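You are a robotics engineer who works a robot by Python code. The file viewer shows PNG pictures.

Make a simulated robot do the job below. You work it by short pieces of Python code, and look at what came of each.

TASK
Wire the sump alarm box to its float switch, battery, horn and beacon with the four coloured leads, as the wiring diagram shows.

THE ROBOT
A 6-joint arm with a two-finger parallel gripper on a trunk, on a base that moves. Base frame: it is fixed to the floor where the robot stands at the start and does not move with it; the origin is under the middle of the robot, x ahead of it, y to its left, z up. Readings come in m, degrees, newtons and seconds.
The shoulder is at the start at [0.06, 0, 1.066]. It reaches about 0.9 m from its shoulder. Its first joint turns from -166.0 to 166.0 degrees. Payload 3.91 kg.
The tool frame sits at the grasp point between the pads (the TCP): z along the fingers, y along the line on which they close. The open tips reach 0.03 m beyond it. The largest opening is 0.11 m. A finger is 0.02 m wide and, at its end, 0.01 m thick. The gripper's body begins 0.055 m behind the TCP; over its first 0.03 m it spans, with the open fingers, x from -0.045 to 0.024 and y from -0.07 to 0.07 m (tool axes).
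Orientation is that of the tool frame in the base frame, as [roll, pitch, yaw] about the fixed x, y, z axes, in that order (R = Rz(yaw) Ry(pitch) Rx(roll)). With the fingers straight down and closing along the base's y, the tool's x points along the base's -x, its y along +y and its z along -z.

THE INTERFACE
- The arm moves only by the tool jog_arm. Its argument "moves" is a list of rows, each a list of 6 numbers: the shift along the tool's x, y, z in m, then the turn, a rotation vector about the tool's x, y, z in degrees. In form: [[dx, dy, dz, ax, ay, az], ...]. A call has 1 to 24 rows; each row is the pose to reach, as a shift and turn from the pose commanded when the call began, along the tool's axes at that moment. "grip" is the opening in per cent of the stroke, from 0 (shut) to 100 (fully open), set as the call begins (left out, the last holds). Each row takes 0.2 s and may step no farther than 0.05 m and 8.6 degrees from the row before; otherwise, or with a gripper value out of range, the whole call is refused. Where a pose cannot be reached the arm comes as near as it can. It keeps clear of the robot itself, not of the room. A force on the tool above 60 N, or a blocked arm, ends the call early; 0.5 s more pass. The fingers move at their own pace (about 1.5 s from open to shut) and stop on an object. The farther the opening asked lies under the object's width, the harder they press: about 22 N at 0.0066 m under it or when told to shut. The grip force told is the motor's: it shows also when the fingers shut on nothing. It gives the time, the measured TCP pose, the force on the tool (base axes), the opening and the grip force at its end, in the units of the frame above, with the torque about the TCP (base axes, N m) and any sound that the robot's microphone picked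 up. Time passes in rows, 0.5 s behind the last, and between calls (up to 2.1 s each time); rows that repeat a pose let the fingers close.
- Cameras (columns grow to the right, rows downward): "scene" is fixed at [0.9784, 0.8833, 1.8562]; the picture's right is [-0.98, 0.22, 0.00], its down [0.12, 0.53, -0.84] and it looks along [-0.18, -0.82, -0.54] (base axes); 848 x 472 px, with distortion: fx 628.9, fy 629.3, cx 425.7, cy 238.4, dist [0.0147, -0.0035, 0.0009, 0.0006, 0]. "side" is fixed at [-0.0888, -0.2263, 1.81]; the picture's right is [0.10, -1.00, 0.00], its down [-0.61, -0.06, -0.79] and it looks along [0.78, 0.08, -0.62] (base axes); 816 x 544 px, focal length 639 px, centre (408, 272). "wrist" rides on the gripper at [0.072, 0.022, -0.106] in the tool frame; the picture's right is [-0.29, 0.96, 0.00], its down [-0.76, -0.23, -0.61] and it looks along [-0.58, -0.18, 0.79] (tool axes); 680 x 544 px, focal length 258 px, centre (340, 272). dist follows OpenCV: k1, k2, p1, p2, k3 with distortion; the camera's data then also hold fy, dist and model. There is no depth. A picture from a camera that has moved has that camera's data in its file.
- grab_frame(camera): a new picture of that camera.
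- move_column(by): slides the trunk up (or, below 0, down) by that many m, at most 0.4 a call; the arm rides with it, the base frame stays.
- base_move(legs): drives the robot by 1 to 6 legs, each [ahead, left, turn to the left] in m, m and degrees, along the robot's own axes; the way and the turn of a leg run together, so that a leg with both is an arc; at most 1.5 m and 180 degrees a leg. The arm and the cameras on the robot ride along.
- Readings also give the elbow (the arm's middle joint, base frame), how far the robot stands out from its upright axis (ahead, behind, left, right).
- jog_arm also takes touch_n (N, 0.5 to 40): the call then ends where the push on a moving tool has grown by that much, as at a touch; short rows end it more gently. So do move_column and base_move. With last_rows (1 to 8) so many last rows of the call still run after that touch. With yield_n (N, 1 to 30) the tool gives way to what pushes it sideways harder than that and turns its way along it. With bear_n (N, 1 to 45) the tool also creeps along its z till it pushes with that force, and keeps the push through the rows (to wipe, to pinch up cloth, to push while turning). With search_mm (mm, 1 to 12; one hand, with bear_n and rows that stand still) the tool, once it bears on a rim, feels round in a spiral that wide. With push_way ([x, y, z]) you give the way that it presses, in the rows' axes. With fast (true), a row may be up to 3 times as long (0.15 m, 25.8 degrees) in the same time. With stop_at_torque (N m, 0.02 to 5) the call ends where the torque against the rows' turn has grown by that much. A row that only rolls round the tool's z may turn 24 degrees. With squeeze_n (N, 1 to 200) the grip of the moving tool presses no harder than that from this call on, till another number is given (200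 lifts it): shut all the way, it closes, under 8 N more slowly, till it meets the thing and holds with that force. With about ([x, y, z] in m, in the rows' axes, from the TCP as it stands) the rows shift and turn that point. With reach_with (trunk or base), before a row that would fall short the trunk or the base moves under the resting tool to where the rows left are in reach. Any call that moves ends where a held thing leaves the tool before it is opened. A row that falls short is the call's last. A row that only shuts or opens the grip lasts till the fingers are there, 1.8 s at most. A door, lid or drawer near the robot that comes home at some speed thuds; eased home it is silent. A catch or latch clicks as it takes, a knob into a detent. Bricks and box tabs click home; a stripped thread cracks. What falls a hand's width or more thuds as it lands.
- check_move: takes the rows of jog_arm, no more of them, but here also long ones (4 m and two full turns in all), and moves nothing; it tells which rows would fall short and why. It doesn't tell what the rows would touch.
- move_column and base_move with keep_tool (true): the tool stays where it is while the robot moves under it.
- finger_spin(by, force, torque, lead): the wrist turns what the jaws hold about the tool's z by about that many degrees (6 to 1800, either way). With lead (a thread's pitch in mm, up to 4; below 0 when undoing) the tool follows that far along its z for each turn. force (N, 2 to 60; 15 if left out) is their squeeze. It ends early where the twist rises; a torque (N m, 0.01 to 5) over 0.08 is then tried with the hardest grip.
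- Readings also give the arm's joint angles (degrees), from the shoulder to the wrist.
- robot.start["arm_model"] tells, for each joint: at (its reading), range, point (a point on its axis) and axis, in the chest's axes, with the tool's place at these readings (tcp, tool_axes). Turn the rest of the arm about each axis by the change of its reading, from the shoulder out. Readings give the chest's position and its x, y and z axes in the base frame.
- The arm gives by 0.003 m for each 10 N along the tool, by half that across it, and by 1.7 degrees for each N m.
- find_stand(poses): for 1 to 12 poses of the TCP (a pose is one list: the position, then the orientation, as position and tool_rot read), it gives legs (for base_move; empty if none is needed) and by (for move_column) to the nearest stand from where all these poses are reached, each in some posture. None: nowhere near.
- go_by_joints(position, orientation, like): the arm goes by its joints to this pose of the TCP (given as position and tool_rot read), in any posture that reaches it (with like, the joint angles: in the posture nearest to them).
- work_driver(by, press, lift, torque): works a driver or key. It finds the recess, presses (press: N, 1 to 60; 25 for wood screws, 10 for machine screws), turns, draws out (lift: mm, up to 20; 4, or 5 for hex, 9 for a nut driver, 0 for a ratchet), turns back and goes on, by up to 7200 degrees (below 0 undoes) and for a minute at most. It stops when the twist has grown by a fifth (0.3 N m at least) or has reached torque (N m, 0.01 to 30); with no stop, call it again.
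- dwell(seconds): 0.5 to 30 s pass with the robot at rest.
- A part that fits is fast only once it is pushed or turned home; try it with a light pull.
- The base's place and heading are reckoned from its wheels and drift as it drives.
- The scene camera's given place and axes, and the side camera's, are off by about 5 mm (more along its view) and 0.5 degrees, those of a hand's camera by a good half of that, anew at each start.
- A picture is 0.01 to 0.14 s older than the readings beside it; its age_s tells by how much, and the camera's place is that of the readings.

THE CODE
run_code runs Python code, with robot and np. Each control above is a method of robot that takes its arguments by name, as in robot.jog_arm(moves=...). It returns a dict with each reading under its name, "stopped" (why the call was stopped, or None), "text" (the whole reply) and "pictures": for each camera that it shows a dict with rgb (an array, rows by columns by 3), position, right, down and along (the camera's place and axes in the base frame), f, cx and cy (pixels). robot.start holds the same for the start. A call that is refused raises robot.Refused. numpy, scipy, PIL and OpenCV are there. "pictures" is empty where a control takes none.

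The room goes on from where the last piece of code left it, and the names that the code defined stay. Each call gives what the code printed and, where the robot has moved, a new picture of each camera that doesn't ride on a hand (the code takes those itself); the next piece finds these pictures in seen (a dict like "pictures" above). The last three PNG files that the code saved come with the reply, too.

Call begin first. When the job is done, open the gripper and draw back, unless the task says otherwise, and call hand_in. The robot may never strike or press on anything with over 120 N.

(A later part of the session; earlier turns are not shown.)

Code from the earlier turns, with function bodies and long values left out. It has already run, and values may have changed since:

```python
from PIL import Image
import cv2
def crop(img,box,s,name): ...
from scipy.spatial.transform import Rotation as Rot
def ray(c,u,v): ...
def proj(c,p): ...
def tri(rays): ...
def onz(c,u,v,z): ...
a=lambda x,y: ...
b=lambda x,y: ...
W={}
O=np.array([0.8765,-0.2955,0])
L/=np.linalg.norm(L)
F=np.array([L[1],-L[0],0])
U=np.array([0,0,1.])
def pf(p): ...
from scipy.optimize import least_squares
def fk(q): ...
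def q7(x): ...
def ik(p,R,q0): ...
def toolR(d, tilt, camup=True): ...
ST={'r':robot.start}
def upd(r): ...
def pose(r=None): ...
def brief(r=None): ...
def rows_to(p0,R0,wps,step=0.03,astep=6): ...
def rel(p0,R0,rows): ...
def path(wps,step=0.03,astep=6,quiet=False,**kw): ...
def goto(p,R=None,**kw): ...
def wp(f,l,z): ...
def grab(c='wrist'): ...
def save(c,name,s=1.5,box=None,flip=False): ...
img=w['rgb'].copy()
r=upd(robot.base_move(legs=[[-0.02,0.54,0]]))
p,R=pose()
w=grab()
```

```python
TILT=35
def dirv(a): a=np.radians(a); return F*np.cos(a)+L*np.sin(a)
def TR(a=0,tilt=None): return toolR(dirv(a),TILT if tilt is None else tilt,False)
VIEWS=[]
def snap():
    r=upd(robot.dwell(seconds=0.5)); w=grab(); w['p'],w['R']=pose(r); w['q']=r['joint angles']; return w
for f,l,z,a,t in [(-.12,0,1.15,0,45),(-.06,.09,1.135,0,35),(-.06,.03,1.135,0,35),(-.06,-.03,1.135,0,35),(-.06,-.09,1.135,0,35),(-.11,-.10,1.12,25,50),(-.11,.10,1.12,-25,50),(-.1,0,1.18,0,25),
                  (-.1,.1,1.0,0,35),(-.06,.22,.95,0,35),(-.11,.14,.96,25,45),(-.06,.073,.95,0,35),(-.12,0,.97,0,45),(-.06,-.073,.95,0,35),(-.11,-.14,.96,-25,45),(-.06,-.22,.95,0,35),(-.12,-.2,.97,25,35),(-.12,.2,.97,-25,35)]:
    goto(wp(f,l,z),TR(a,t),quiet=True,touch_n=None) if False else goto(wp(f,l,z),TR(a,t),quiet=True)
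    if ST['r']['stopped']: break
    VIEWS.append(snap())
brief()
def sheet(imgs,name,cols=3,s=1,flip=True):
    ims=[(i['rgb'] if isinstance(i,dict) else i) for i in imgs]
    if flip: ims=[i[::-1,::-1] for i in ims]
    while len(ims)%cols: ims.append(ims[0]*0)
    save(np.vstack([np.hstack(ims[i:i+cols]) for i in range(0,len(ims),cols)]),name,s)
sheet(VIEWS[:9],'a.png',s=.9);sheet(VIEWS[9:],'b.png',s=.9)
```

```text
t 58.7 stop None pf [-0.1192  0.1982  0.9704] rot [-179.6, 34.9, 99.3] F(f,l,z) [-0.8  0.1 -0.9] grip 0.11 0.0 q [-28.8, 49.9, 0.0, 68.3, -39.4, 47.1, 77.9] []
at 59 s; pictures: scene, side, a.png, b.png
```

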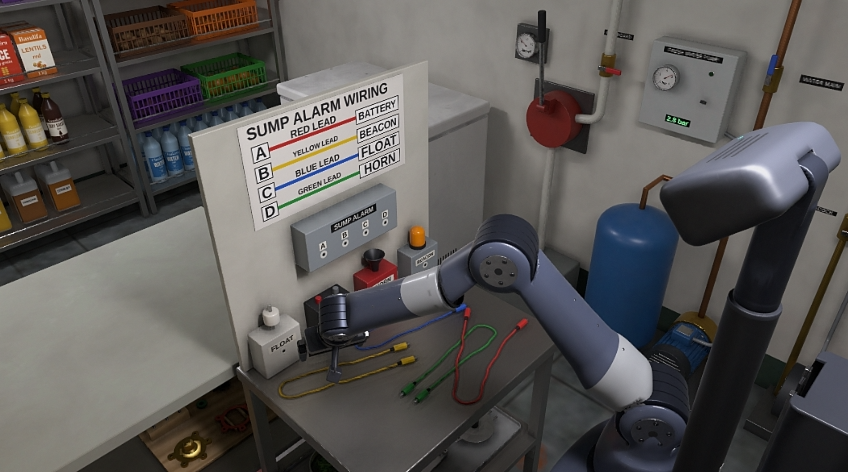

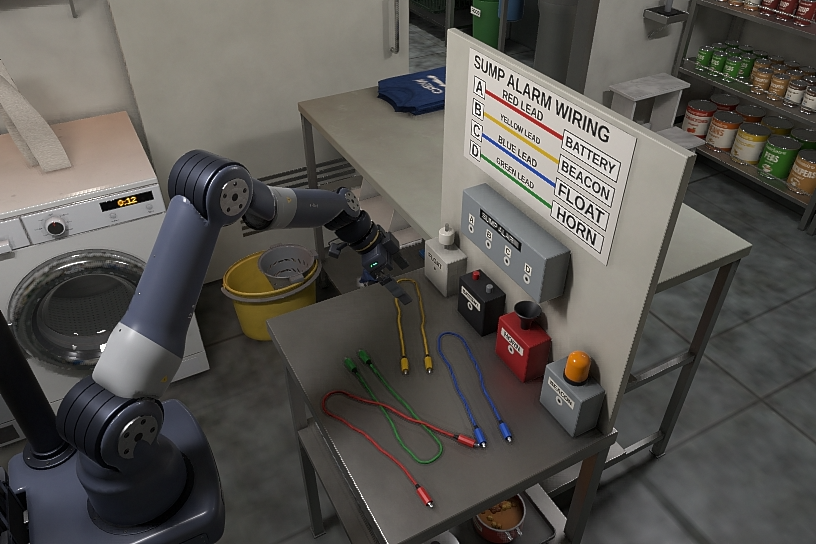

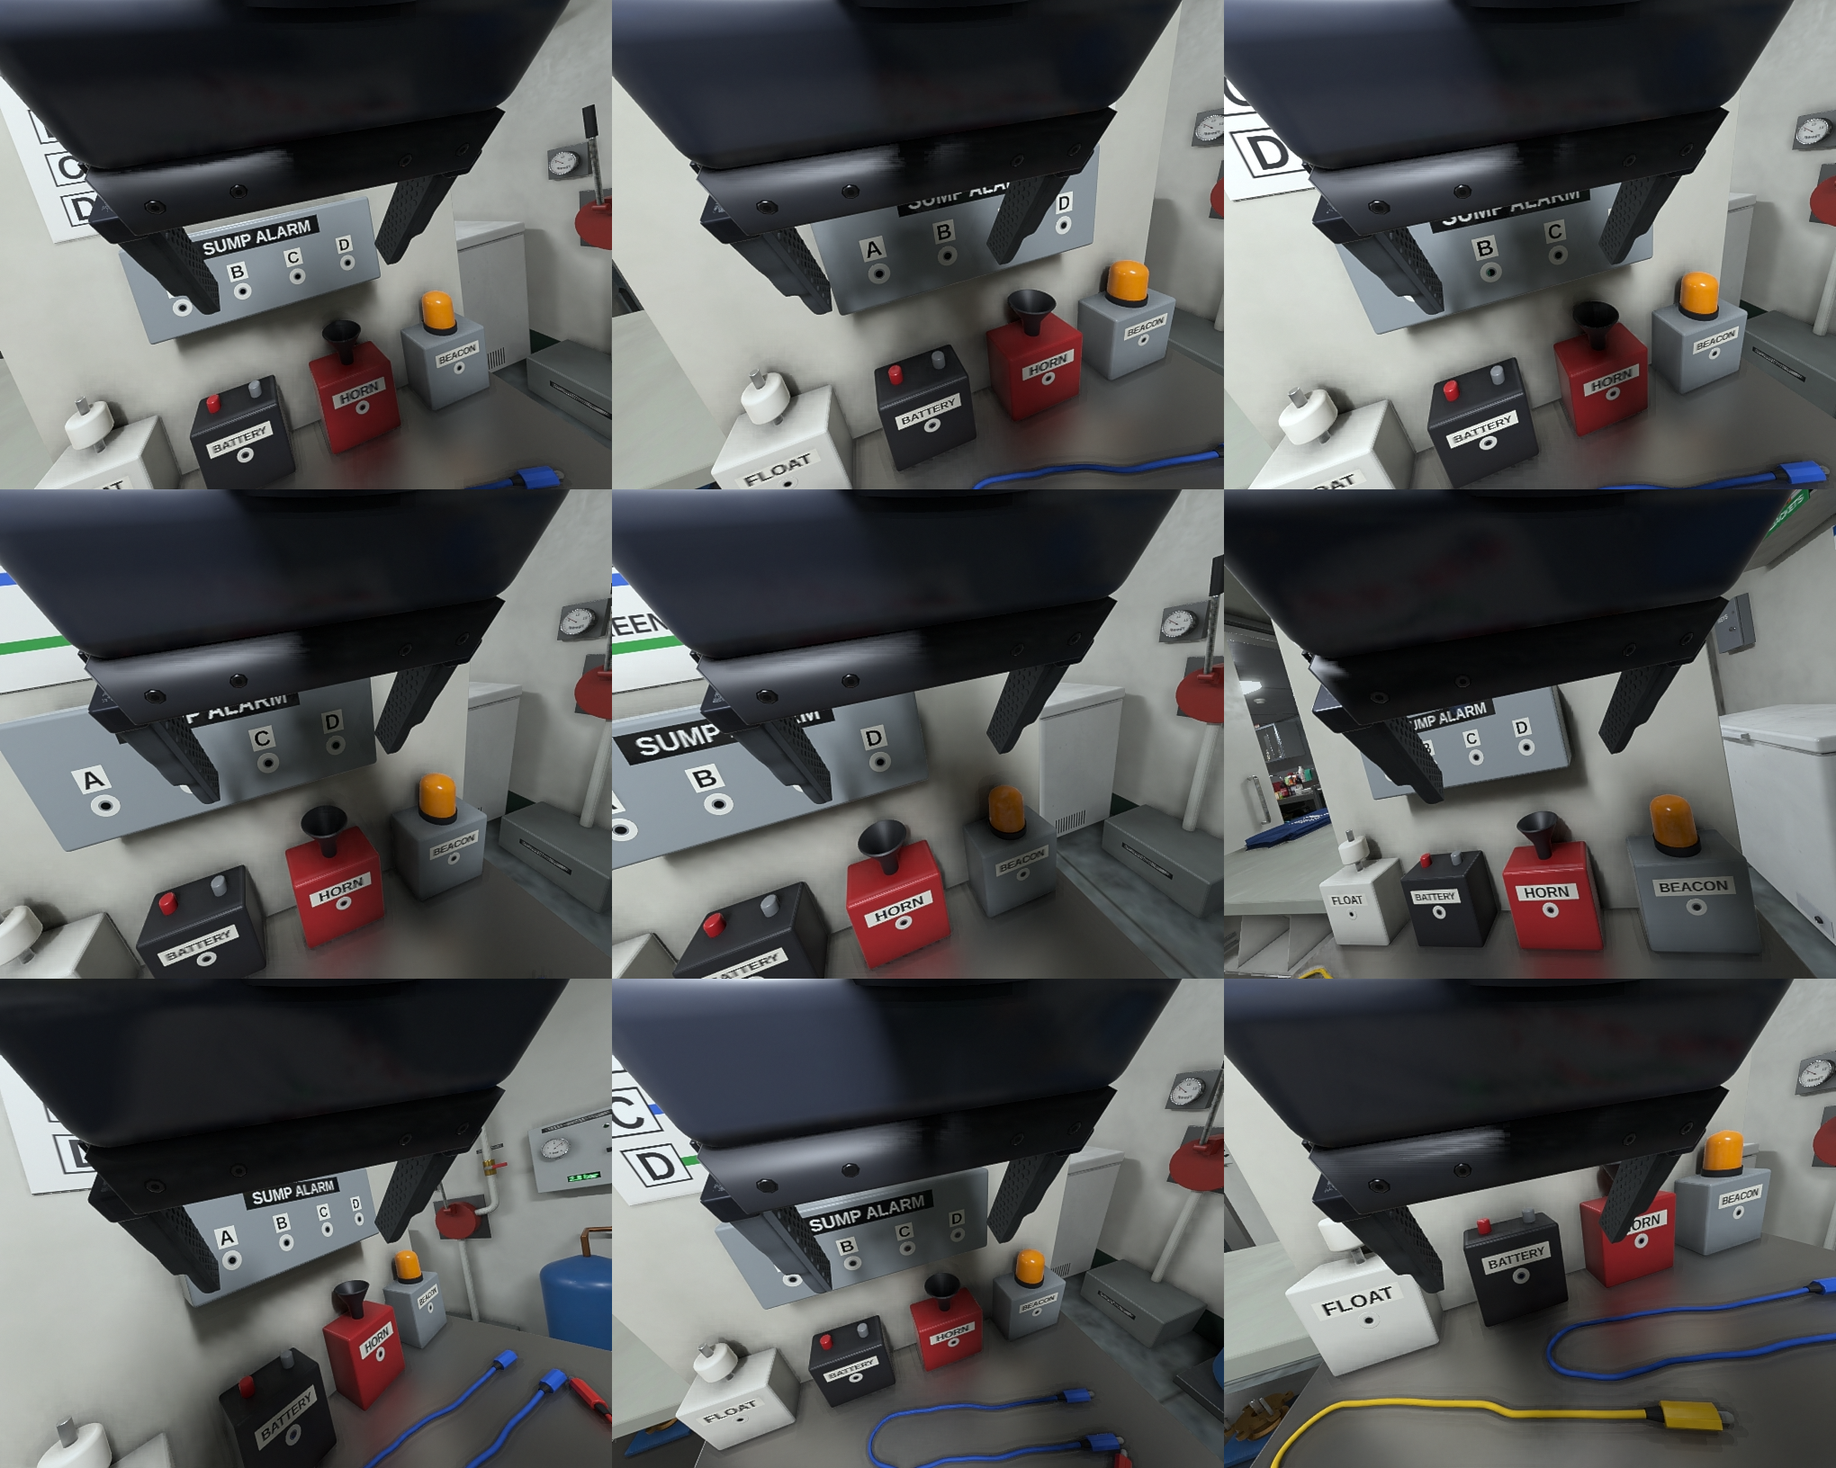

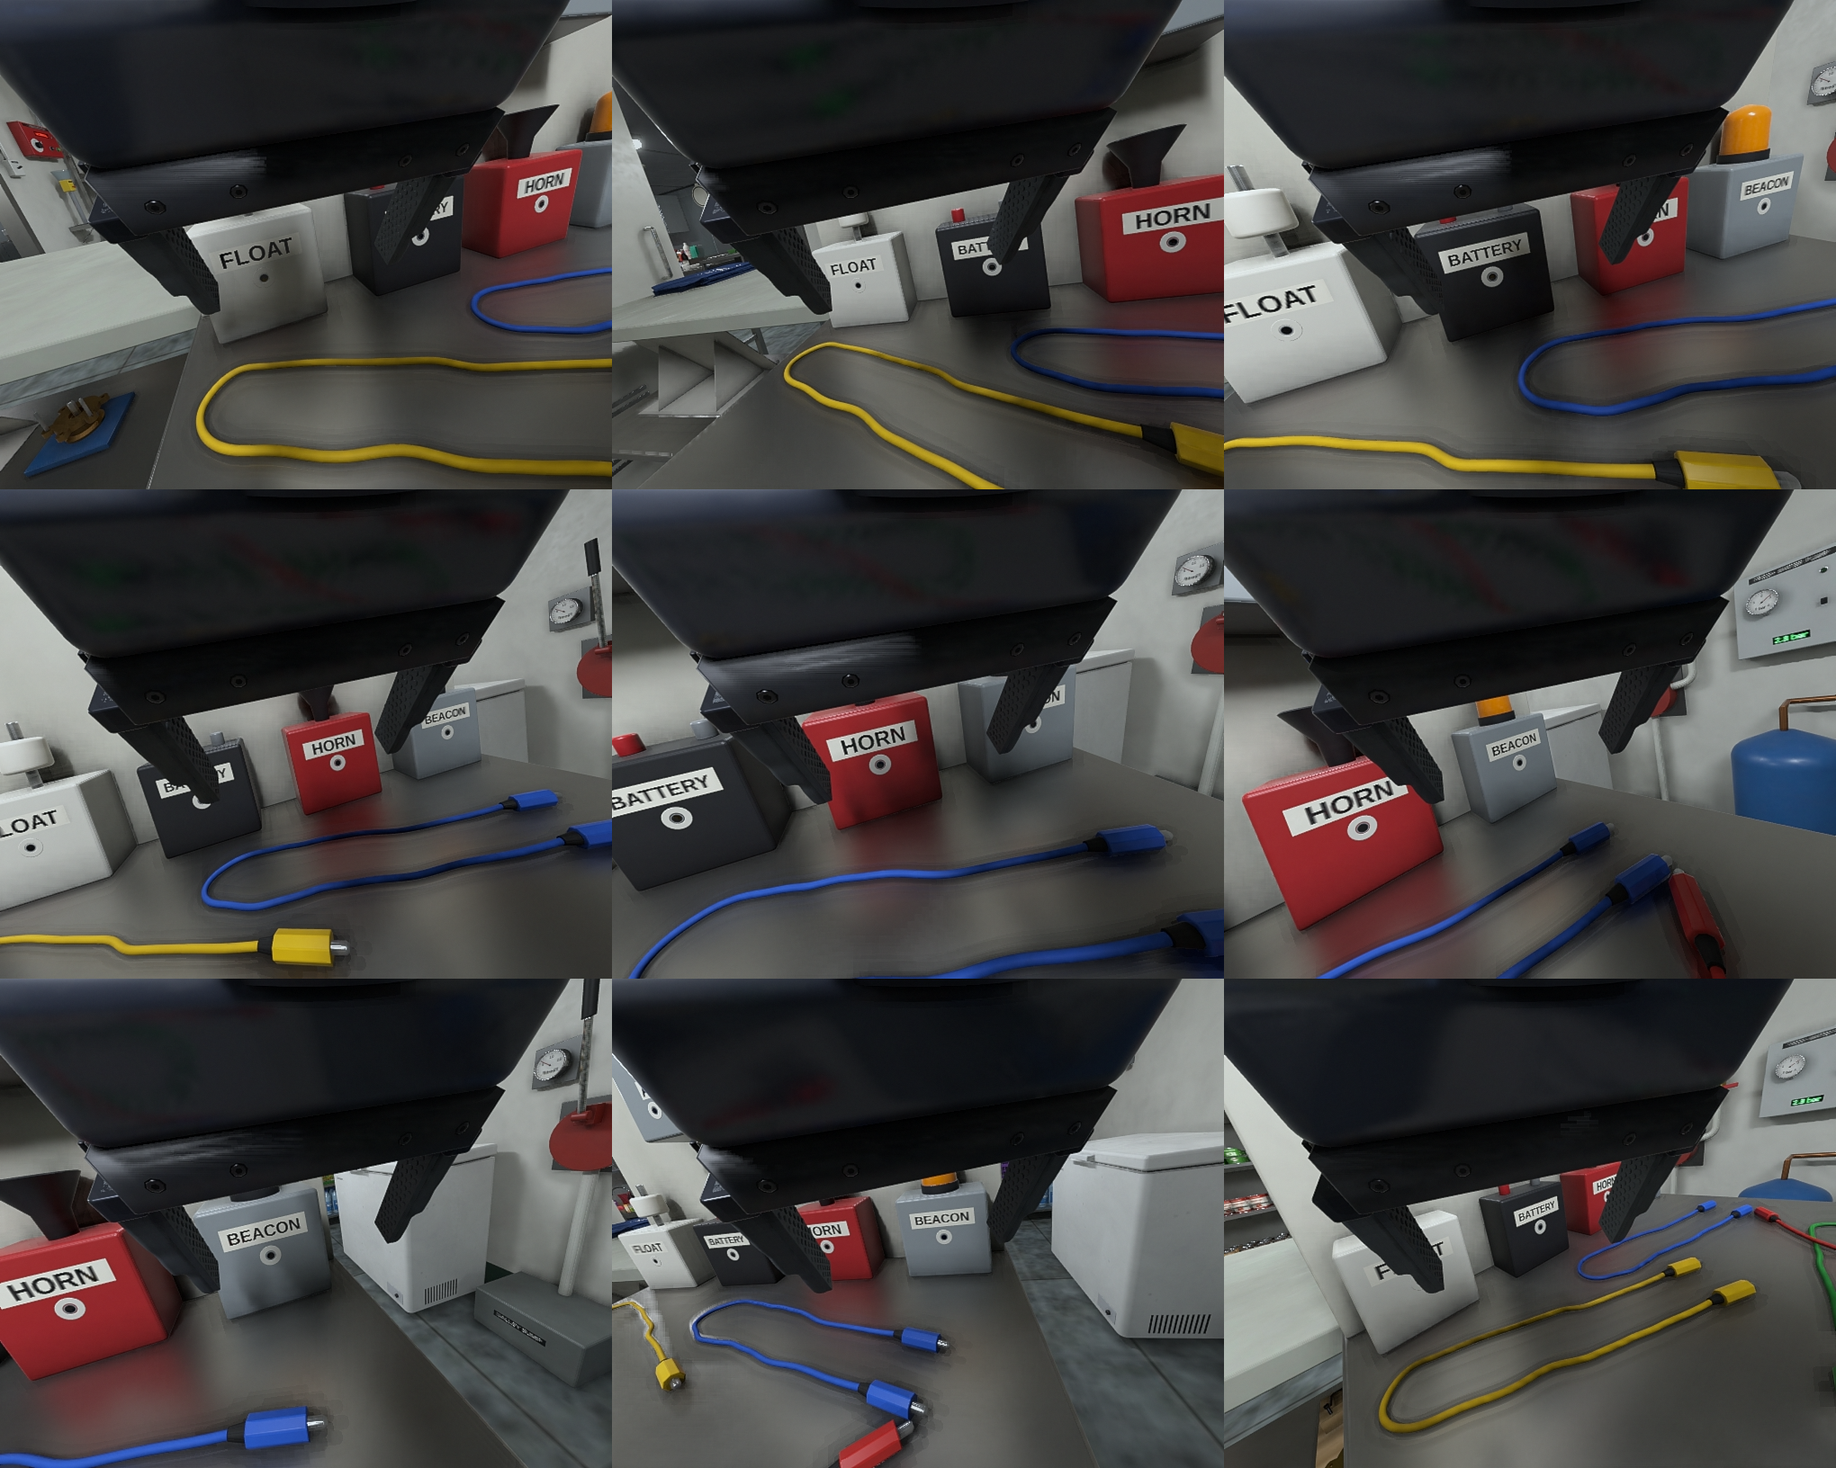

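```python
SN=['A','B','C','D','float','batt','horn','beacon']
def projN(c,X):
    q=X-c['position']; z=q@c['along']
    if 'dist' in c:
        x=q@c['right']/z;y=q@c['down']/z;k1,k2,p1,p2,k3=c['dist'];r2=x*x+y*y;g=1+k1*r2+k2*r2*r2
        return np.stack([c['cx']+c['f']*(x*g+2*p1*x*y+p2*(r2+2*x*x)),c['cy']+c['fy']*(y*g+p1*(r2+2*y*y)+2*p2*x*y)],-1)
    return np.stack([c['cx']+c['f']*(q@c['right'])/z,c['cy']+c['f']*(q@c['down'])/z],-1)
def rect(c,C,ex,ey,hx,hy,res):
    gx=np.arange(-hx,hx+res/2,res);gy=np.arange(-hy,hy+res/2,res)
    X=C+gx[None,:,None]*ex+gy[:,None,None]*ey
    uv=projN(c,X).astype(np.float32)
    return cv2.remap(c['rgb'],uv[...,0],uv[...,1],cv2.INTER_CUBIC),X
def findsock(c,C,h=0.022,res=0.0002):
    if (C-c['position'])@c['along']<0.03: return None
    im,X=rect(c,C,-L,-U,h,h,res); g=im.min(2).astype(np.float32)
    n=int(0.0066/res);yy,xx=np.mgrid[-n:n+1,-n:n+1]*res;rr=np.hypot(xx,yy)
    T=cv2.GaussianBlur(((rr>0.0037)).astype(np.float32),(0,0),0.0006/res)
    m=cv2.matchTemplate(g,T,cv2.TM_CCOEFF_NORMED,mask=(rr<0.0066).astype(np.float32)); m[~np.isfinite(m)]=0; m[m>1.001]=0
    sd=cv2.matchTemplate(g,(T-T[rr<0.0066].mean())*(rr<0.0066),cv2.TM_CCORR); m[sd<0.25*sd.max()]=0
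    y,x=np.unravel_index(m.argmax(),m.shape)
    return m.max(),X[y+n,x+n],im,(x+n,y+n)
OBS=[];tiles=[]
for i,c in enumerate(VIEWS):
    for k in SN:
        u,v=projN(c,W[k])
        if not(10<u<670 and 10<v<534): continue
        o=findsock(c,W[k])
        if o and o[0]>0.85:
            OBS.append((i,k,projN(c,o[1]),o[0])); t=o[2].copy(); cv2.drawMarker(t,tuple(int(a) for a in o[3]),(0,255,0),cv2.MARKER_CROSS,12); cv2.putText(t,f'{i}{k} {o[0]:.2f}',(2,20),0,.6,(255,255,0),2); tiles.append(t)
print(len(OBS)); sheet(tiles,'a.png',cols=11,s=.75,flip=False)
for c in VIEWS[:4]:
    print(c['R'].T@(c['position']-c['p']), (c['R'].T@np.c_[c['right'],c['down'],c['along']]).T.ravel(), c['f'])
```

```text
0
Traceback (most recent call last):
  File "code9", line 31, in <module>
    print(len(OBS)); sheet(tiles,'a.png',cols=11,s=.75,flip=False)
                     ~~~~~^^^^^^^^^^^^^^^^^^^^^^^^^^^^^^^^^^^^^^^^
  File "code8", line 18, in sheet
    save(np.vstack([np.hstack(ims[i:i+cols]) for i in range(0,len(ims),cols)]),name,s)
         ~~~~~~~~~^^^^^^^^^^^^^^^^^^^^^^^^^^^^^^^^^^^^^^^^^^^^^^^^^^^^^^^^^^^^
ValueError: need at least one array to concatenate
at 59 s; pictures: none, as the robot has not moved
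```

```python
tiles=[]
for i,k in [(1,'A'),(2,'B'),(3,'C'),(4,'D'),(9,'float'),(11,'batt'),(13,'horn'),(15,'beacon')]:
    o=findsock(VIEWS[i],W[k]); print(k,o[0],pf(o[1])); tiles.append(o[2])
sheet(tiles,'a.png',cols=4,s=1.5,flip=False)
```

```text
A 0.34853318 [0.0004 0.1056 1.1105]
B 0.36830306 [0.0001 0.0459 1.1127]
C 0.41308817 [-0.     -0.017   1.0935]
D 0.39004773 [ 0.0006 -0.0739  1.1118]
float 0.39340812 [0.0001 0.222  0.9326]
batt 0.45555428 [-0.0003  0.0886  0.9236]
horn 0.49887177 [-0.0001 -0.0735  0.9346]
beacon 0.46210074 [ 0.0001 -0.2069  0.9244]
at 59 s; pictures: a.png
```

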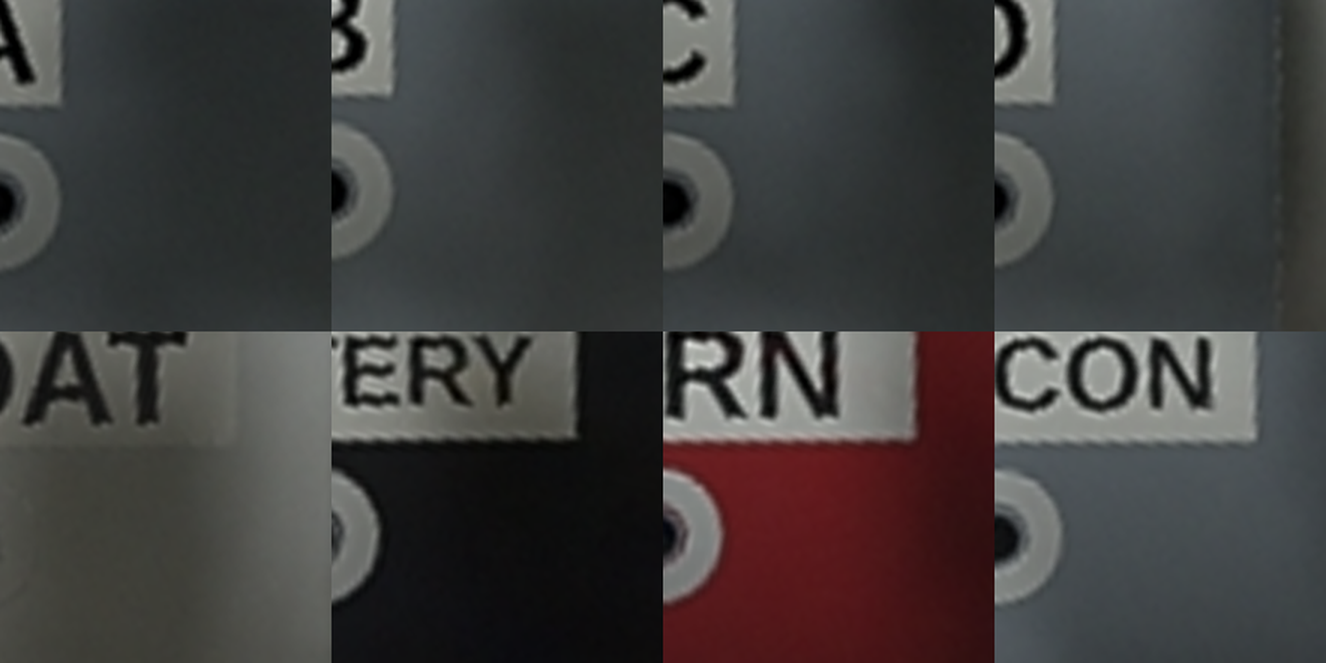

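```python
W1={k:W[k]+0.023*L-0.005*U for k in SN}
def detect(W1,h):
    OBS=[];tiles=[]
    for i,c in enumerate(VIEWS):
        for k in SN:
            u,v=projN(c,W1[k])
            if not(10<u<670 and 10<v<534): continue
            o=findsock(c,W1[k],h=h)
            if o and o[0]>0.85:
                OBS.append((i,k,projN(c,o[1]),o[0])); t=o[2].copy(); cv2.drawMarker(t,tuple(int(a) for a in o[3]),(0,255,0),cv2.MARKER_CROSS,12); cv2.putText(t,f'{i}{k} {o[0]:.2f}',(2,20),0,.6,(255,255,0),2); tiles.append(t)
    return OBS,tiles
OBS,tiles=detect(W1,0.022)
print(len(OBS)); sheet(tiles,'a.png',cols=11,s=.75,flip=False)
for c in VIEWS[:4]:
    print(c['R'].T@(c['position']-c['p']), (c['R'].T@np.c_[c['right'],c['down'],c['along']]).T.ravel(), c['f'])
def camadj(c,x):
    # x: dt(tool axes), rotvec (camera axes), df
    M=np.c_[c['right'],c['down'],c['along']]@Rot.from_rotvec(x[3:6]).as_matrix()
    d=dict(c);d['position']=c['position']+c['R']@x[:3];d['right'],d['down'],d['along']=M.T;d['f']=c['f']*(1+x[6]);return d
def res(x):
    cs=[camadj(c,x) for c in VIEWS]
    return np.r_[np.concatenate([projN(cs[i],x[7+3*SN.index(k):][:3])-uv for i,k,uv,s in OBS]),x[:3]/0.003*.4,x[3:6]/0.006*.4,x[6]/0.002*.4]
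s=least_squares(res,np.r_[np.zeros(7),np.concatenate([W1[k] for k in SN])],loss='soft_l1',f_scale=.5)
HX=s.x[:7];print(HX[:3],np.degrees(HX[3:6]),HX[6],'rms',np.sqrt(np.mean(s.fun**2)),np.abs(s.fun).max())
SK={k:s.x[7+3*i:][:3] for i,k in enumerate(SN)}
for k in SN: print(k,pf(SK[k]))
print(np.sqrt(np.diag(np.linalg.inv(s.jac.T@s.jac)))[:13]*.4)
```

```text
77
[ 0.0726  0.0209 -0.1055] [-0.2895  0.9573 -0.0045 -0.7609 -0.2329 -0.6055 -0.5806 -0.1718  0.7957] 258.3
[ 0.073   0.0219 -0.1059] [-0.2907  0.9567  0.0027 -0.761  -0.2294 -0.607  -0.5802 -0.1784  0.7948] 258.3
[ 0.0717  0.0213 -0.1074] [-0.2902  0.957  -0.0002 -0.7602 -0.2306 -0.6074 -0.5813 -0.1761  0.7944] 258.3
[ 0.0729  0.0215 -0.1067] [-0.2907  0.9568  0.0012 -0.7592 -0.2298 -0.6088 -0.5822 -0.1779  0.7932] 258.3
[0.0036 0.0017 0.0023] [ 0.0212 -0.152  -0.0073] 0.002025456017713363 rms 0.6357424448630702 2.5466161020171967
A [-0.0024  0.1144  1.0976]
B [-0.0032  0.0548  1.0983]
C [-0.0008 -0.0057  1.0978]
D [-0.0013 -0.0652  1.0983]
float [-0.0046  0.2469  0.9097]
batt [-0.0025  0.0984  0.9097]
horn [-0.0008 -0.0496  0.9099]
beacon [ 0.0004 -0.1971  0.9105]
[0.0006 0.0006 0.0007 0.001  0.0011 0.0005 0.0021 0.0006 0.0005 0.0007 0.0006 0.0006 0.0008]
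at 59 s; pictures: a.png
```

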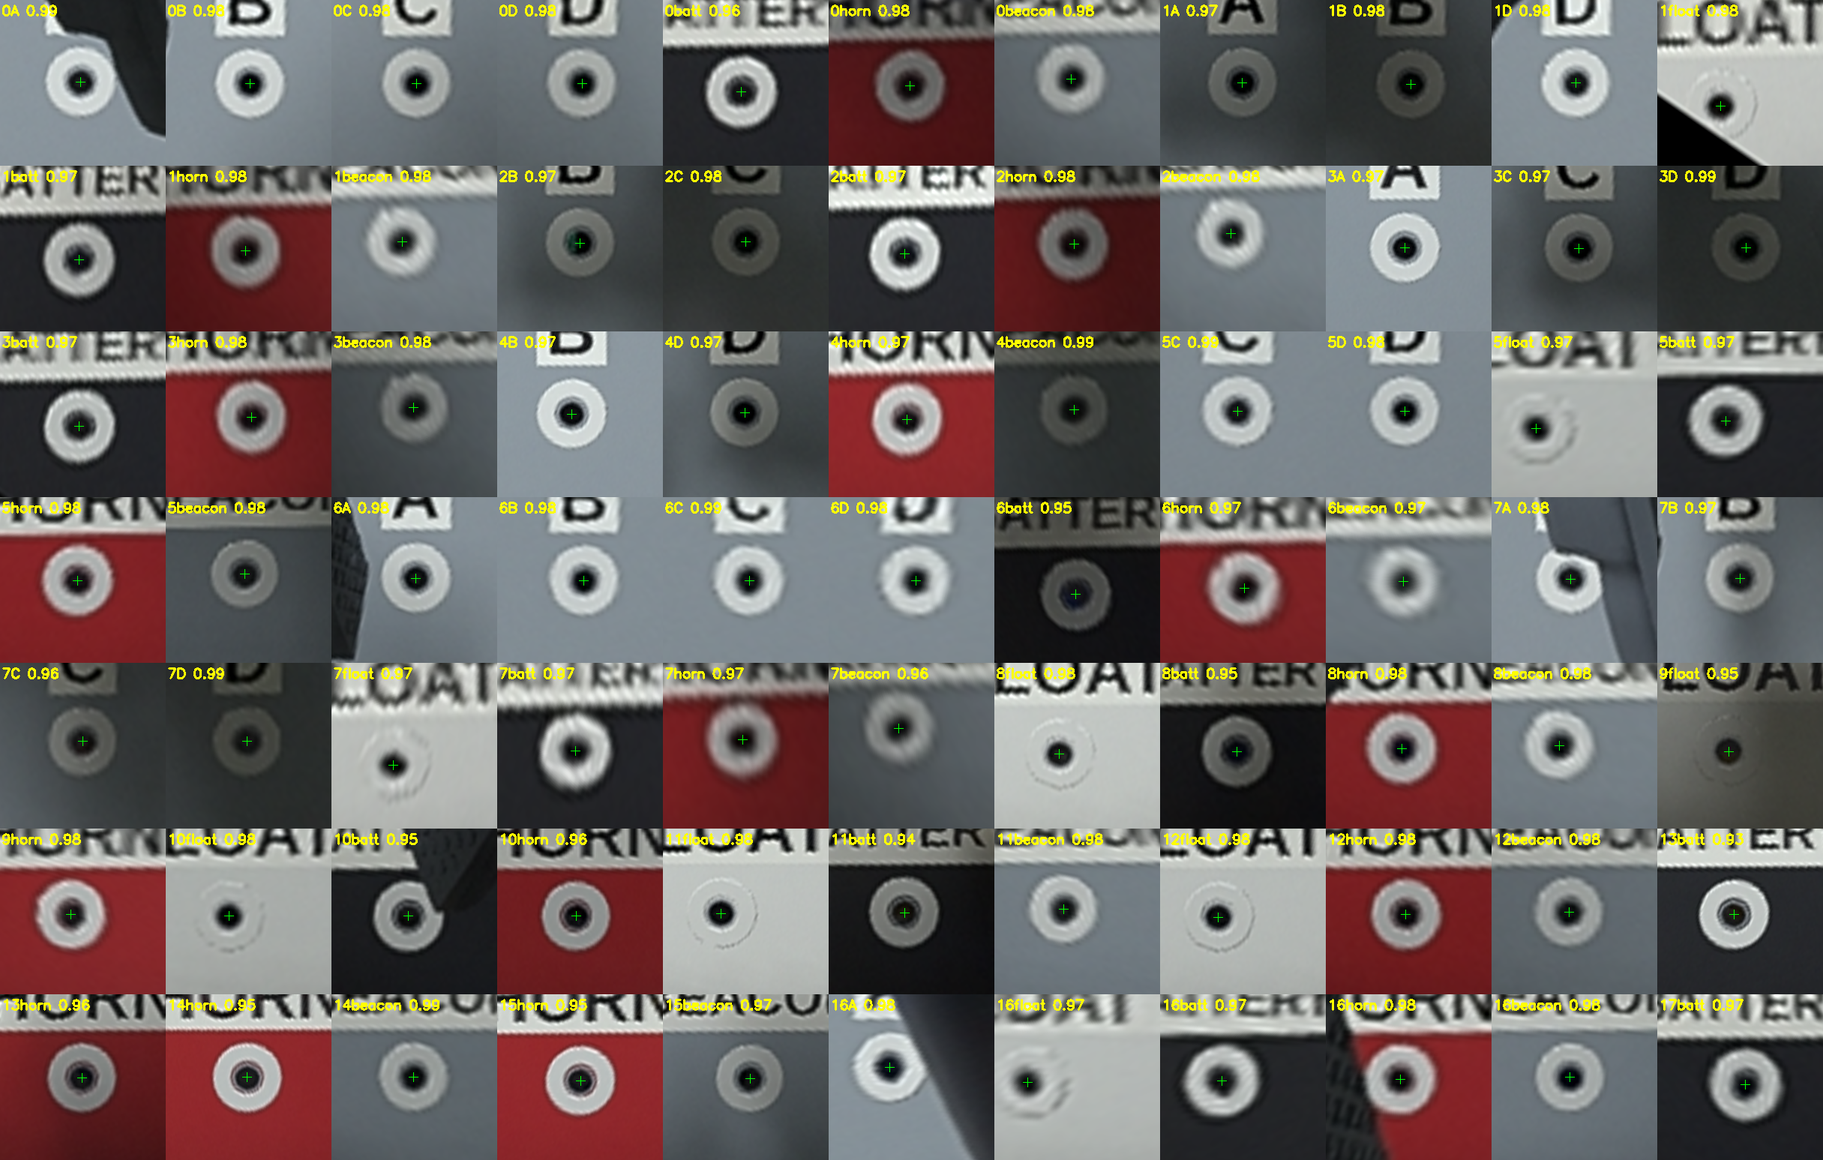

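```python
tc=np.mean([c['R'].T@(c['position']-c['p']) for c in VIEWS],0)
Rc=Rot.from_matrix([c['R'].T@np.c_[c['right'],c['down'],c['along']] for c in VIEWS]).mean().as_matrix()
print(tc,Rc.T)
def camfrom(c,p,R,t,Rm):
    d=dict(c);d['position']=p+R@t;d['right'],d['down'],d['along']=(R@Rm).T;return d
def poseC(c):
    R=Rot.from_matrix(np.c_[c['right'],c['down'],c['along']]).as_matrix()@Rc.T; return c['position']-R@tc,R
def socks(y):
    a=y[0];Ln=Rot.from_rotvec([0,0,a]).apply(L);C=np.array([y[1],y[2],0])
    ls=[1.5*y[3],.5*y[3],-.5*y[3],-1.5*y[3],1.5*y[4]+y[7],.5*y[4]+y[7],-.5*y[4]+y[7],-1.5*y[4]+y[7]]
    return {k:C+Ln*l+U*(y[5] if i<4 else y[6]) for i,(k,l) in enumerate(zip(SN,ls))}
y0=np.r_[0,(O+.024*L)[:2],.06,.148,1.098,.91,0]
for mode in ('cam','tcp','both'):
    def res(x):
        S=socks(x[6:14]);t=tc+x[:3];Rm=Rc@Rot.from_rotvec(x[3:6]).as_matrix();cs=[];ex=[]
        for i,c in enumerate(VIEWS):
            p,R=poseC(c) if mode!='tcp' else (c['p'],c['R'])
            if mode=='both':
                d=x[14+6*i:][:6];p=p+d[:3];R=Rot.from_rotvec(d[3:]).as_matrix()@R
                ex+=[d[:3]/.0004*.2,d[3:]/.002*.2,(p-c['p'])/.0004*.2,Rot.from_matrix(R@c['R'].T).as_rotvec()/.002*.2]
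            cs.append(camfrom(c,p,R,t,Rm))
        return np.concatenate([projN(cs[i],S[k])-uv for i,k,uv,s in OBS]+[x[:3]/.003*.2,x[3:6]/.006*.2]+ex)
    s=least_squares(res,np.r_[np.zeros(6),y0,np.zeros(6*len(VIEWS) if mode=='both' else 0)],x_scale=0.001)
    print(mode,s.x[:3],np.degrees(s.x[3:6]),np.degrees(s.x[6]),s.x[7:14],'rms',np.sqrt(np.mean(s.fun[:2*len(OBS)]**2)))
print(np.sqrt(np.diag(np.linalg.inv(s.jac.T@s.jac)))[:14]*.2)
print('dev cam',np.std(s.x[14:].reshape(-1,6),0))
TC=tc+s.x[:3];RC=Rc@Rot.from_rotvec(s.x[3:6]).as_matrix();SK=socks(s.x[6:14]);BA=s.x.copy()
def toolcam(c=None): 
    d=camfrom(c or VIEWS[0],np.zeros(3),np.eye(3),TC,RC); return d
c=toolcam(VIEWS[5]);S=5
big=cv2.resize(c['rgb'][170:320,220:480],None,fx=S,fy=S,interpolation=cv2.INTER_CUBIC); big=(255*(big/255.)**.55).astype(np.uint8)
for x in(-.01,.01):
  for y in(-.065,-.055,.055,.065):
    for z in (.03,0):
      u,v=projN(c,np.array([x,y,z]));cv2.circle(big,(int((u-220+.5)*S),int((v-170+.5)*S)),2,(255,0,0),-1)
save(big,'a.png',1,flip=True)
```

```text
[ 0.0723  0.0219 -0.1064] [[-0.2906  0.9569  0.0003]
 [-0.7601 -0.2306 -0.6074]
 [-0.5812 -0.1767  0.7944]]
cam [0.0036 0.0014 0.0025] [-0.0029 -0.1156  0.0188] 0.7604013808407132 [ 0.8956 -0.2801  0.06    0.1482  1.0981  0.9101  0.    ] rms 0.6795170624295781
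tcp [0.001  0.0012 0.0008] [-0.0481 -0.1695  0.076 ] 0.630223897107109 [ 0.8959 -0.2813  0.06    0.1482  1.1013  0.913  -0.    ] rms 0.6953216710560973
both [0.002  0.0012 0.001 ] [-0.0592 -0.0759  0.0479] 0.727241236184108 [ 0.8958 -0.2805  0.06    0.148   1.1006  0.9126 -0.    ] rms 0.07478630922994647
[0.0006 0.0005 0.0007 0.0008 0.0008 0.0005 0.0008 0.0004 0.0004 0.0001 0.0001 0.0008 0.0008 0.0001]
dev cam [0.0004 0.0005 0.0005 0.0008 0.0006 0.001 ]
at 59 s; pictures: a.png
```

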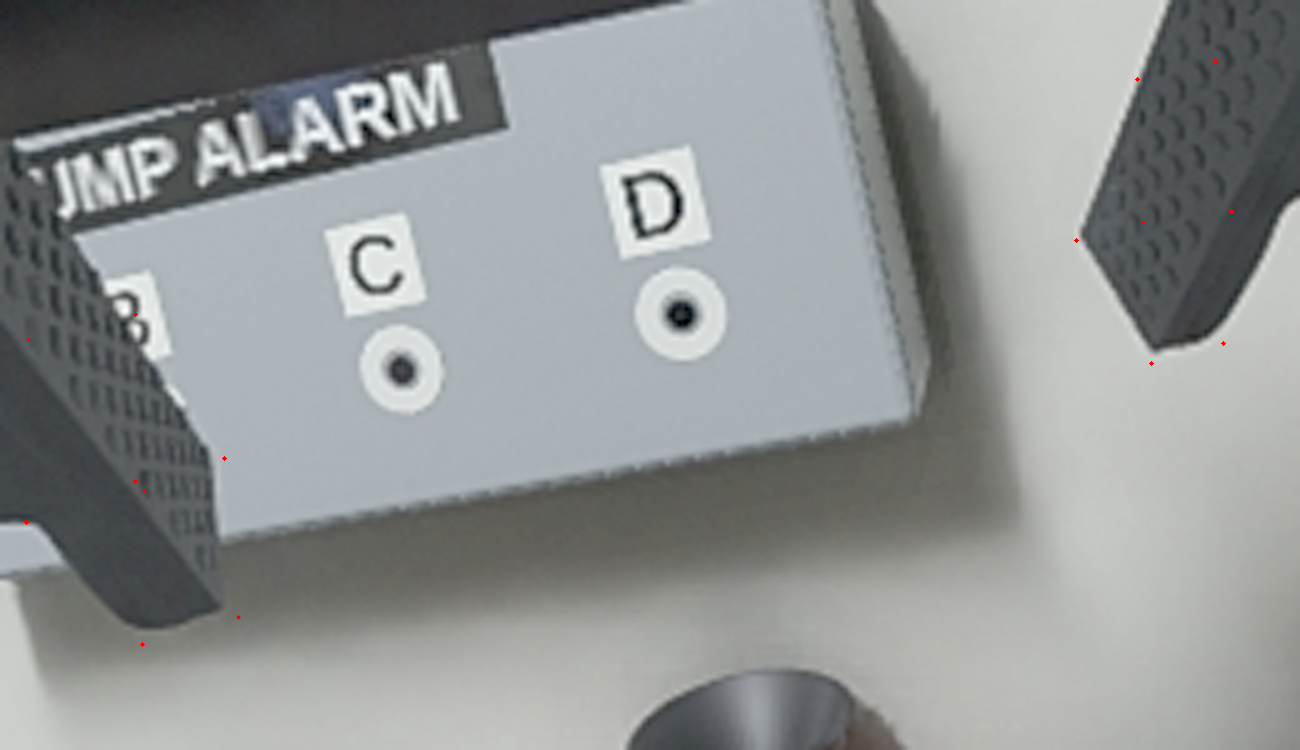

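```python
O0,F0,L0=O.copy(),F.copy(),L.copy()
O=np.array([BA[7],BA[8],0]);L=Rot.from_rotvec([0,0,BA[6]]).apply(L0);F=np.array([L[1],-L[0],0])
for k in SN: print(k,pf(SK[k]))
def fixcam(c):
    p,R=poseC(c); p=(p+c['p'])/2; 
    R=Rot.from_matrix([R,c['R']]).mean(weights=[.75,.25]).as_matrix()
    d=camfrom(c,p,R,TC,RC); d['pe'],d['Re']=p,R; return d
VC=[]
for i,c in enumerate(VIEWS):
    p,R=poseC(c);d=BA[14+6*i:][:6];VC.append(camfrom(c,p+d[:3],Rot.from_rotvec(d[3:]).as_matrix()@R,TC,RC))
def zoom(c,uv,h=45,S=6,flip=True,g=0.8):
    u,v=int(uv[0]),int(uv[1]);im=cv2.copyMakeBorder(c['rgb'],h,h,h,h,cv2.BORDER_CONSTANT)[v:v+2*h,u:u+2*h]
    im=cv2.resize(im,None,fx=S,fy=S,interpolation=cv2.INTER_CUBIC);return (255*(im/255.)**g).astype(np.uint8)
y1=wp(-.14,.0065,.867);b1=wp(-.1,-.2046,.867);b2=wp(-.147,-.192,.867)
T=[zoom(VC[i],projN(VC[i],X),55,5) for i,X in [(12,y1),(8,y1),(15,b1),(13,b1),(16,b2),(16,y1)]]
sheet(T,'a.png',cols=3)
```

```text
A [0.     0.09   1.1006]
B [0.     0.03   1.1006]
C [-0.     -0.03    1.1006]
D [-0.     -0.09    1.1006]
float [-0.      0.2221  0.9126]
batt [0.     0.074  0.9126]
horn [-0.     -0.074   0.9126]
beacon [-0.     -0.2221  0.9126]
at 59 s; pictures: a.png
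```

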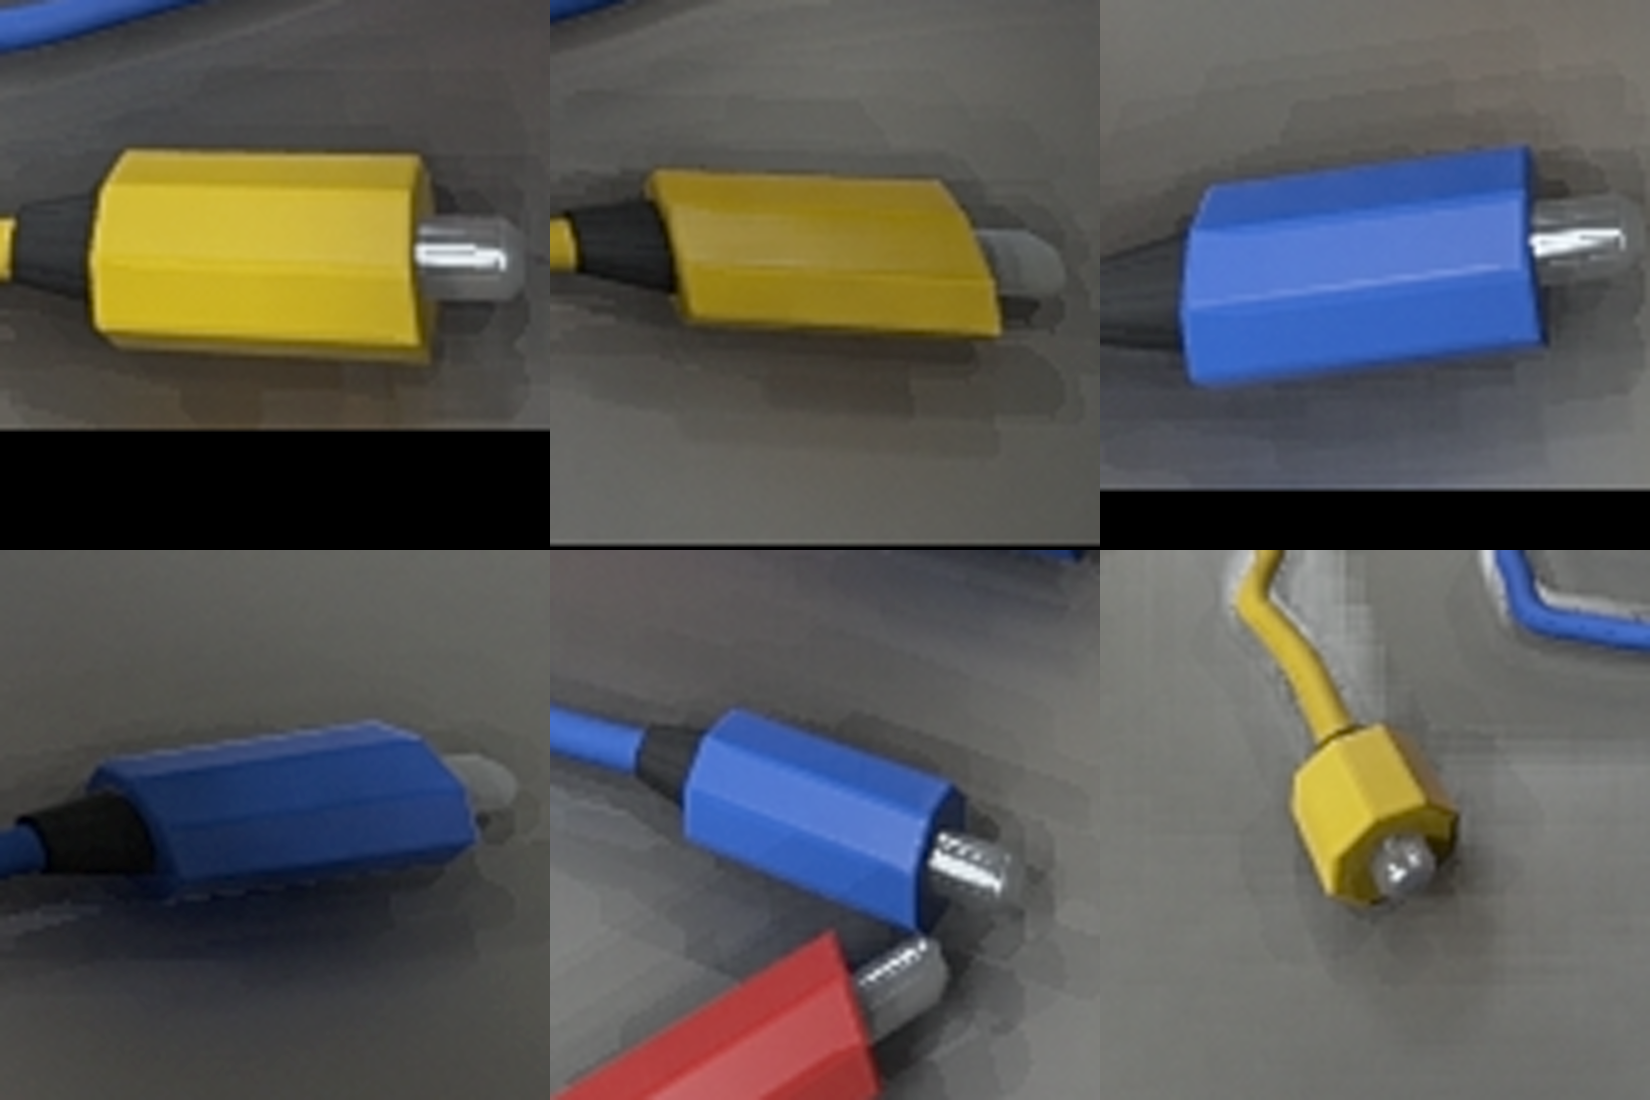

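```python
def colmap(rgb,col):
    a=rgb.astype(np.float32);r,g,b_=a[...,0],a[...,1],a[...,2]
    return {'y':(r+g)/2-b_,'b':b_-r,'r':r-g,'g':g-(r+b_)/2}[col]
def frame(d,roll=0,up=U):
    d=d/np.linalg.norm(d);y=np.cross(up,d);y/=np.linalg.norm(y);z=np.cross(d,y)
    return np.c_[d,y,z]@Rot.from_rotvec([roll,0,0]).as_matrix()
DIM=dict(w=.017,L=.030,pin=.011,pr=.0035,cl=.011,c0=.0055,c1=.0035)
def ring(x,r,n,ph=0):
    t=np.arange(n)*2*np.pi/n+ph;return np.c_[np.full(n,x),r*np.cos(t),r*np.sin(t)]
def parts(D=None):
    D=D or DIM;R8=D['w']/2/np.cos(np.pi/8);h=D['L']/2
    return (np.r_[ring(h,R8,8,np.pi/8),ring(-h,R8,8,np.pi/8)],
            np.r_[ring(-h,D['c0'],16),ring(-h-D['cl'],D['c1'],16)],
            np.r_[ring(h,D['pr'],16),ring(h+D['pin']-D['pr'],D['pr'],16),ring(h+D['pin']-.3*D['pr'],.7*D['pr'],16),[[h+D['pin'],0,0]]])
from scipy.spatial import ConvexHull
def sdf(uv,pts):
    e=ConvexHull(uv).equations; return (pts@e[:,:2].T+e[:,2]).max(1)
def edgepts(c,col,C,M,D=None,rng=4):
    # colour-edge points near the projected outline of the body
    body,cone,pin=[projN(c,C+q@M.T) for q in parts(D)]
    cm=cv2.GaussianBlur(colmap(c['rgb'],col),(0,0),.5); H=ConvexHull(body);V=body[H.vertices];out=[]
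    from scipy.ndimage import map_coordinates as mc
    t=np.arange(-rng-2,rng+2.01,.25)
    for i in range(len(V)):
        A,B=V[i],V[(i+1)%len(V)];n_=np.linalg.norm(B-A)
        if n_<2: continue
        e=(B-A)/n_;n=np.array([e[1],-e[0]])
        for s_ in np.arange(1,n_-.9,1.0):
            q=A+e*s_
            if not(8<q[0]<c['rgb'].shape[1]-8 and 8<q[1]<c['rgb'].shape[0]-8): continue
            if sdf(cone,q[None])[0]<1.5: continue
            Q=q+t[:,None]*n;v=mc(cm,[Q[:,1],Q[:,0]],order=1);g=-(v[4:]-v[:-4]);tt=t[2:-2]
            sc=g*(np.r_[v[10:],np.full(6,v[-1])]<0.4*np.r_[np.full(6,v[0]),v[:-10]]+3)
            j=sc.argmax()
            if sc[j]>5 and 2<j<len(g)-3:
                w=np.clip(g[j-3:j+4],0,None);out.append(q+n*(w@tt[j-3:j+4])/w.sum())
    return np.array(out).reshape(-1,2)
def overlay(c,C,M,E=None,h=55,S=5):
    uv0=projN(c,C);im=zoom(c,uv0,h,S);o=np.array([int(uv0[0])-h,int(uv0[1])-h])
    for q,colr in zip(parts(),[(255,255,255),(0,255,255),(255,0,255)]):
        uv=projN(c,C+q@M.T);V=uv[ConvexHull(uv).vertices]
        cv2.polylines(im,[((V-o+.5)*S*16-8).astype(np.int32)],True,colr,1,cv2.LINE_AA,4)
    if E is not None:
        for e in E: cv2.circle(im,tuple(((e-o+.5)*S).astype(int).tolist()),1,(255,128,0),-1)
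    return im
def blobc(c,col,X,h=40):
    uv=projN(c,X);m=(colmap(c['rgb'],col)>30).astype(np.uint8);dt=cv2.distanceTransform(m,cv2.DIST_L2,5)
    yy,xx=np.mgrid[:m.shape[0],:m.shape[1]];dt[np.hypot(xx-uv[0],yy-uv[1])>h]=0
    k=dt>.7*dt.max();return np.array([xx[k].mean(),yy[k].mean()])
sets={'y1':('y',[12,8,16,17],y1,-112),'b1':('b',[15,13,16,12,14],b1,-112)}
X0=[]
for k,(col,vs,X,a0) in sets.items():
    C,e=tri([ray(VC[i],*blobc(VC[i],col,X,20)) for i in vs]);print(k,pf(C),np.round(e,4));X0+=[*C,a0]
x=np.r_[X0,.017,.030]
for it,rng in enumerate([6,4,3,2]):
    DIM['w'],DIM['L']=x[8:10]
    E={(k,i):edgepts(VC[i],col,x[4*j:4*j+3],frame(dirv(x[4*j+3])),rng=rng) for j,(k,(col,vs,_,_)) in enumerate(sets.items()) for i in vs}
    keys=list(E)
    def res(x):
        D=dict(DIM);D['w'],D['L']=x[8:10];b=parts(D)[0];r=[]
        for n,(k,i) in enumerate(keys):
            j=list(sets).index(k);sh=x[10+2*n:12+2*n]
            r+=[sdf(projN(VC[i],x[4*j:4*j+3]+b@frame(dirv(x[4*j+3])).T)+sh,E[k,i]),sh*2]
        return np.concatenate(r)
    s=least_squares(res,np.r_[x[:10],np.zeros(2*len(keys))],loss='soft_l1',f_scale=.4,x_scale=np.r_[.001,.001,.001,1,.001,.001,.001,1,.001,.001,np.ones(2*len(keys))]);x=s.x
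    print(pf(x[:3]),x[3],pf(x[4:7]),x[7],x[8:10],np.sqrt(np.mean(s.fun**2)))
DIM['w'],DIM['L']=x[8:10]
sheet([overlay(VC[i],x[4*list(sets).index(k):][:3],frame(dirv(x[4*list(sets).index(k)+3])),E[k,i]) for k,i in keys],'a.png',cols=3,s=.9)
```

```text
y1 [-0.1406  0.007   0.871 ] [0.0007 0.0003 0.0018 0.0009]
b1 [-0.1023 -0.2043  0.8704] [0.0006 0.0007 0.0007 0.0012 0.0004]
[-0.1395  0.0068  0.8693] -113.41732994313648 [-0.1005 -0.2042  0.8692] -104.6149305387134 [0.0123 0.0283] 1.054936679521554
[-0.1391  0.0065  0.8689] -113.71368891435878 [-0.1008 -0.2042  0.8697] -104.23842460964059 [0.0121 0.0283] 0.6712318675019642
[-0.1391  0.0065  0.8689] -113.79703032830898 [-0.1008 -0.2042  0.8696] -104.22723599901109 [0.0121 0.0283] 0.6451843541802667
[-0.139   0.0066  0.8689] -113.80226921037364 [-0.1007 -0.2042  0.8695] -104.22867027848262 [0.0121 0.0283] 0.6013108759925846
at 59 s; pictures: a.png
```

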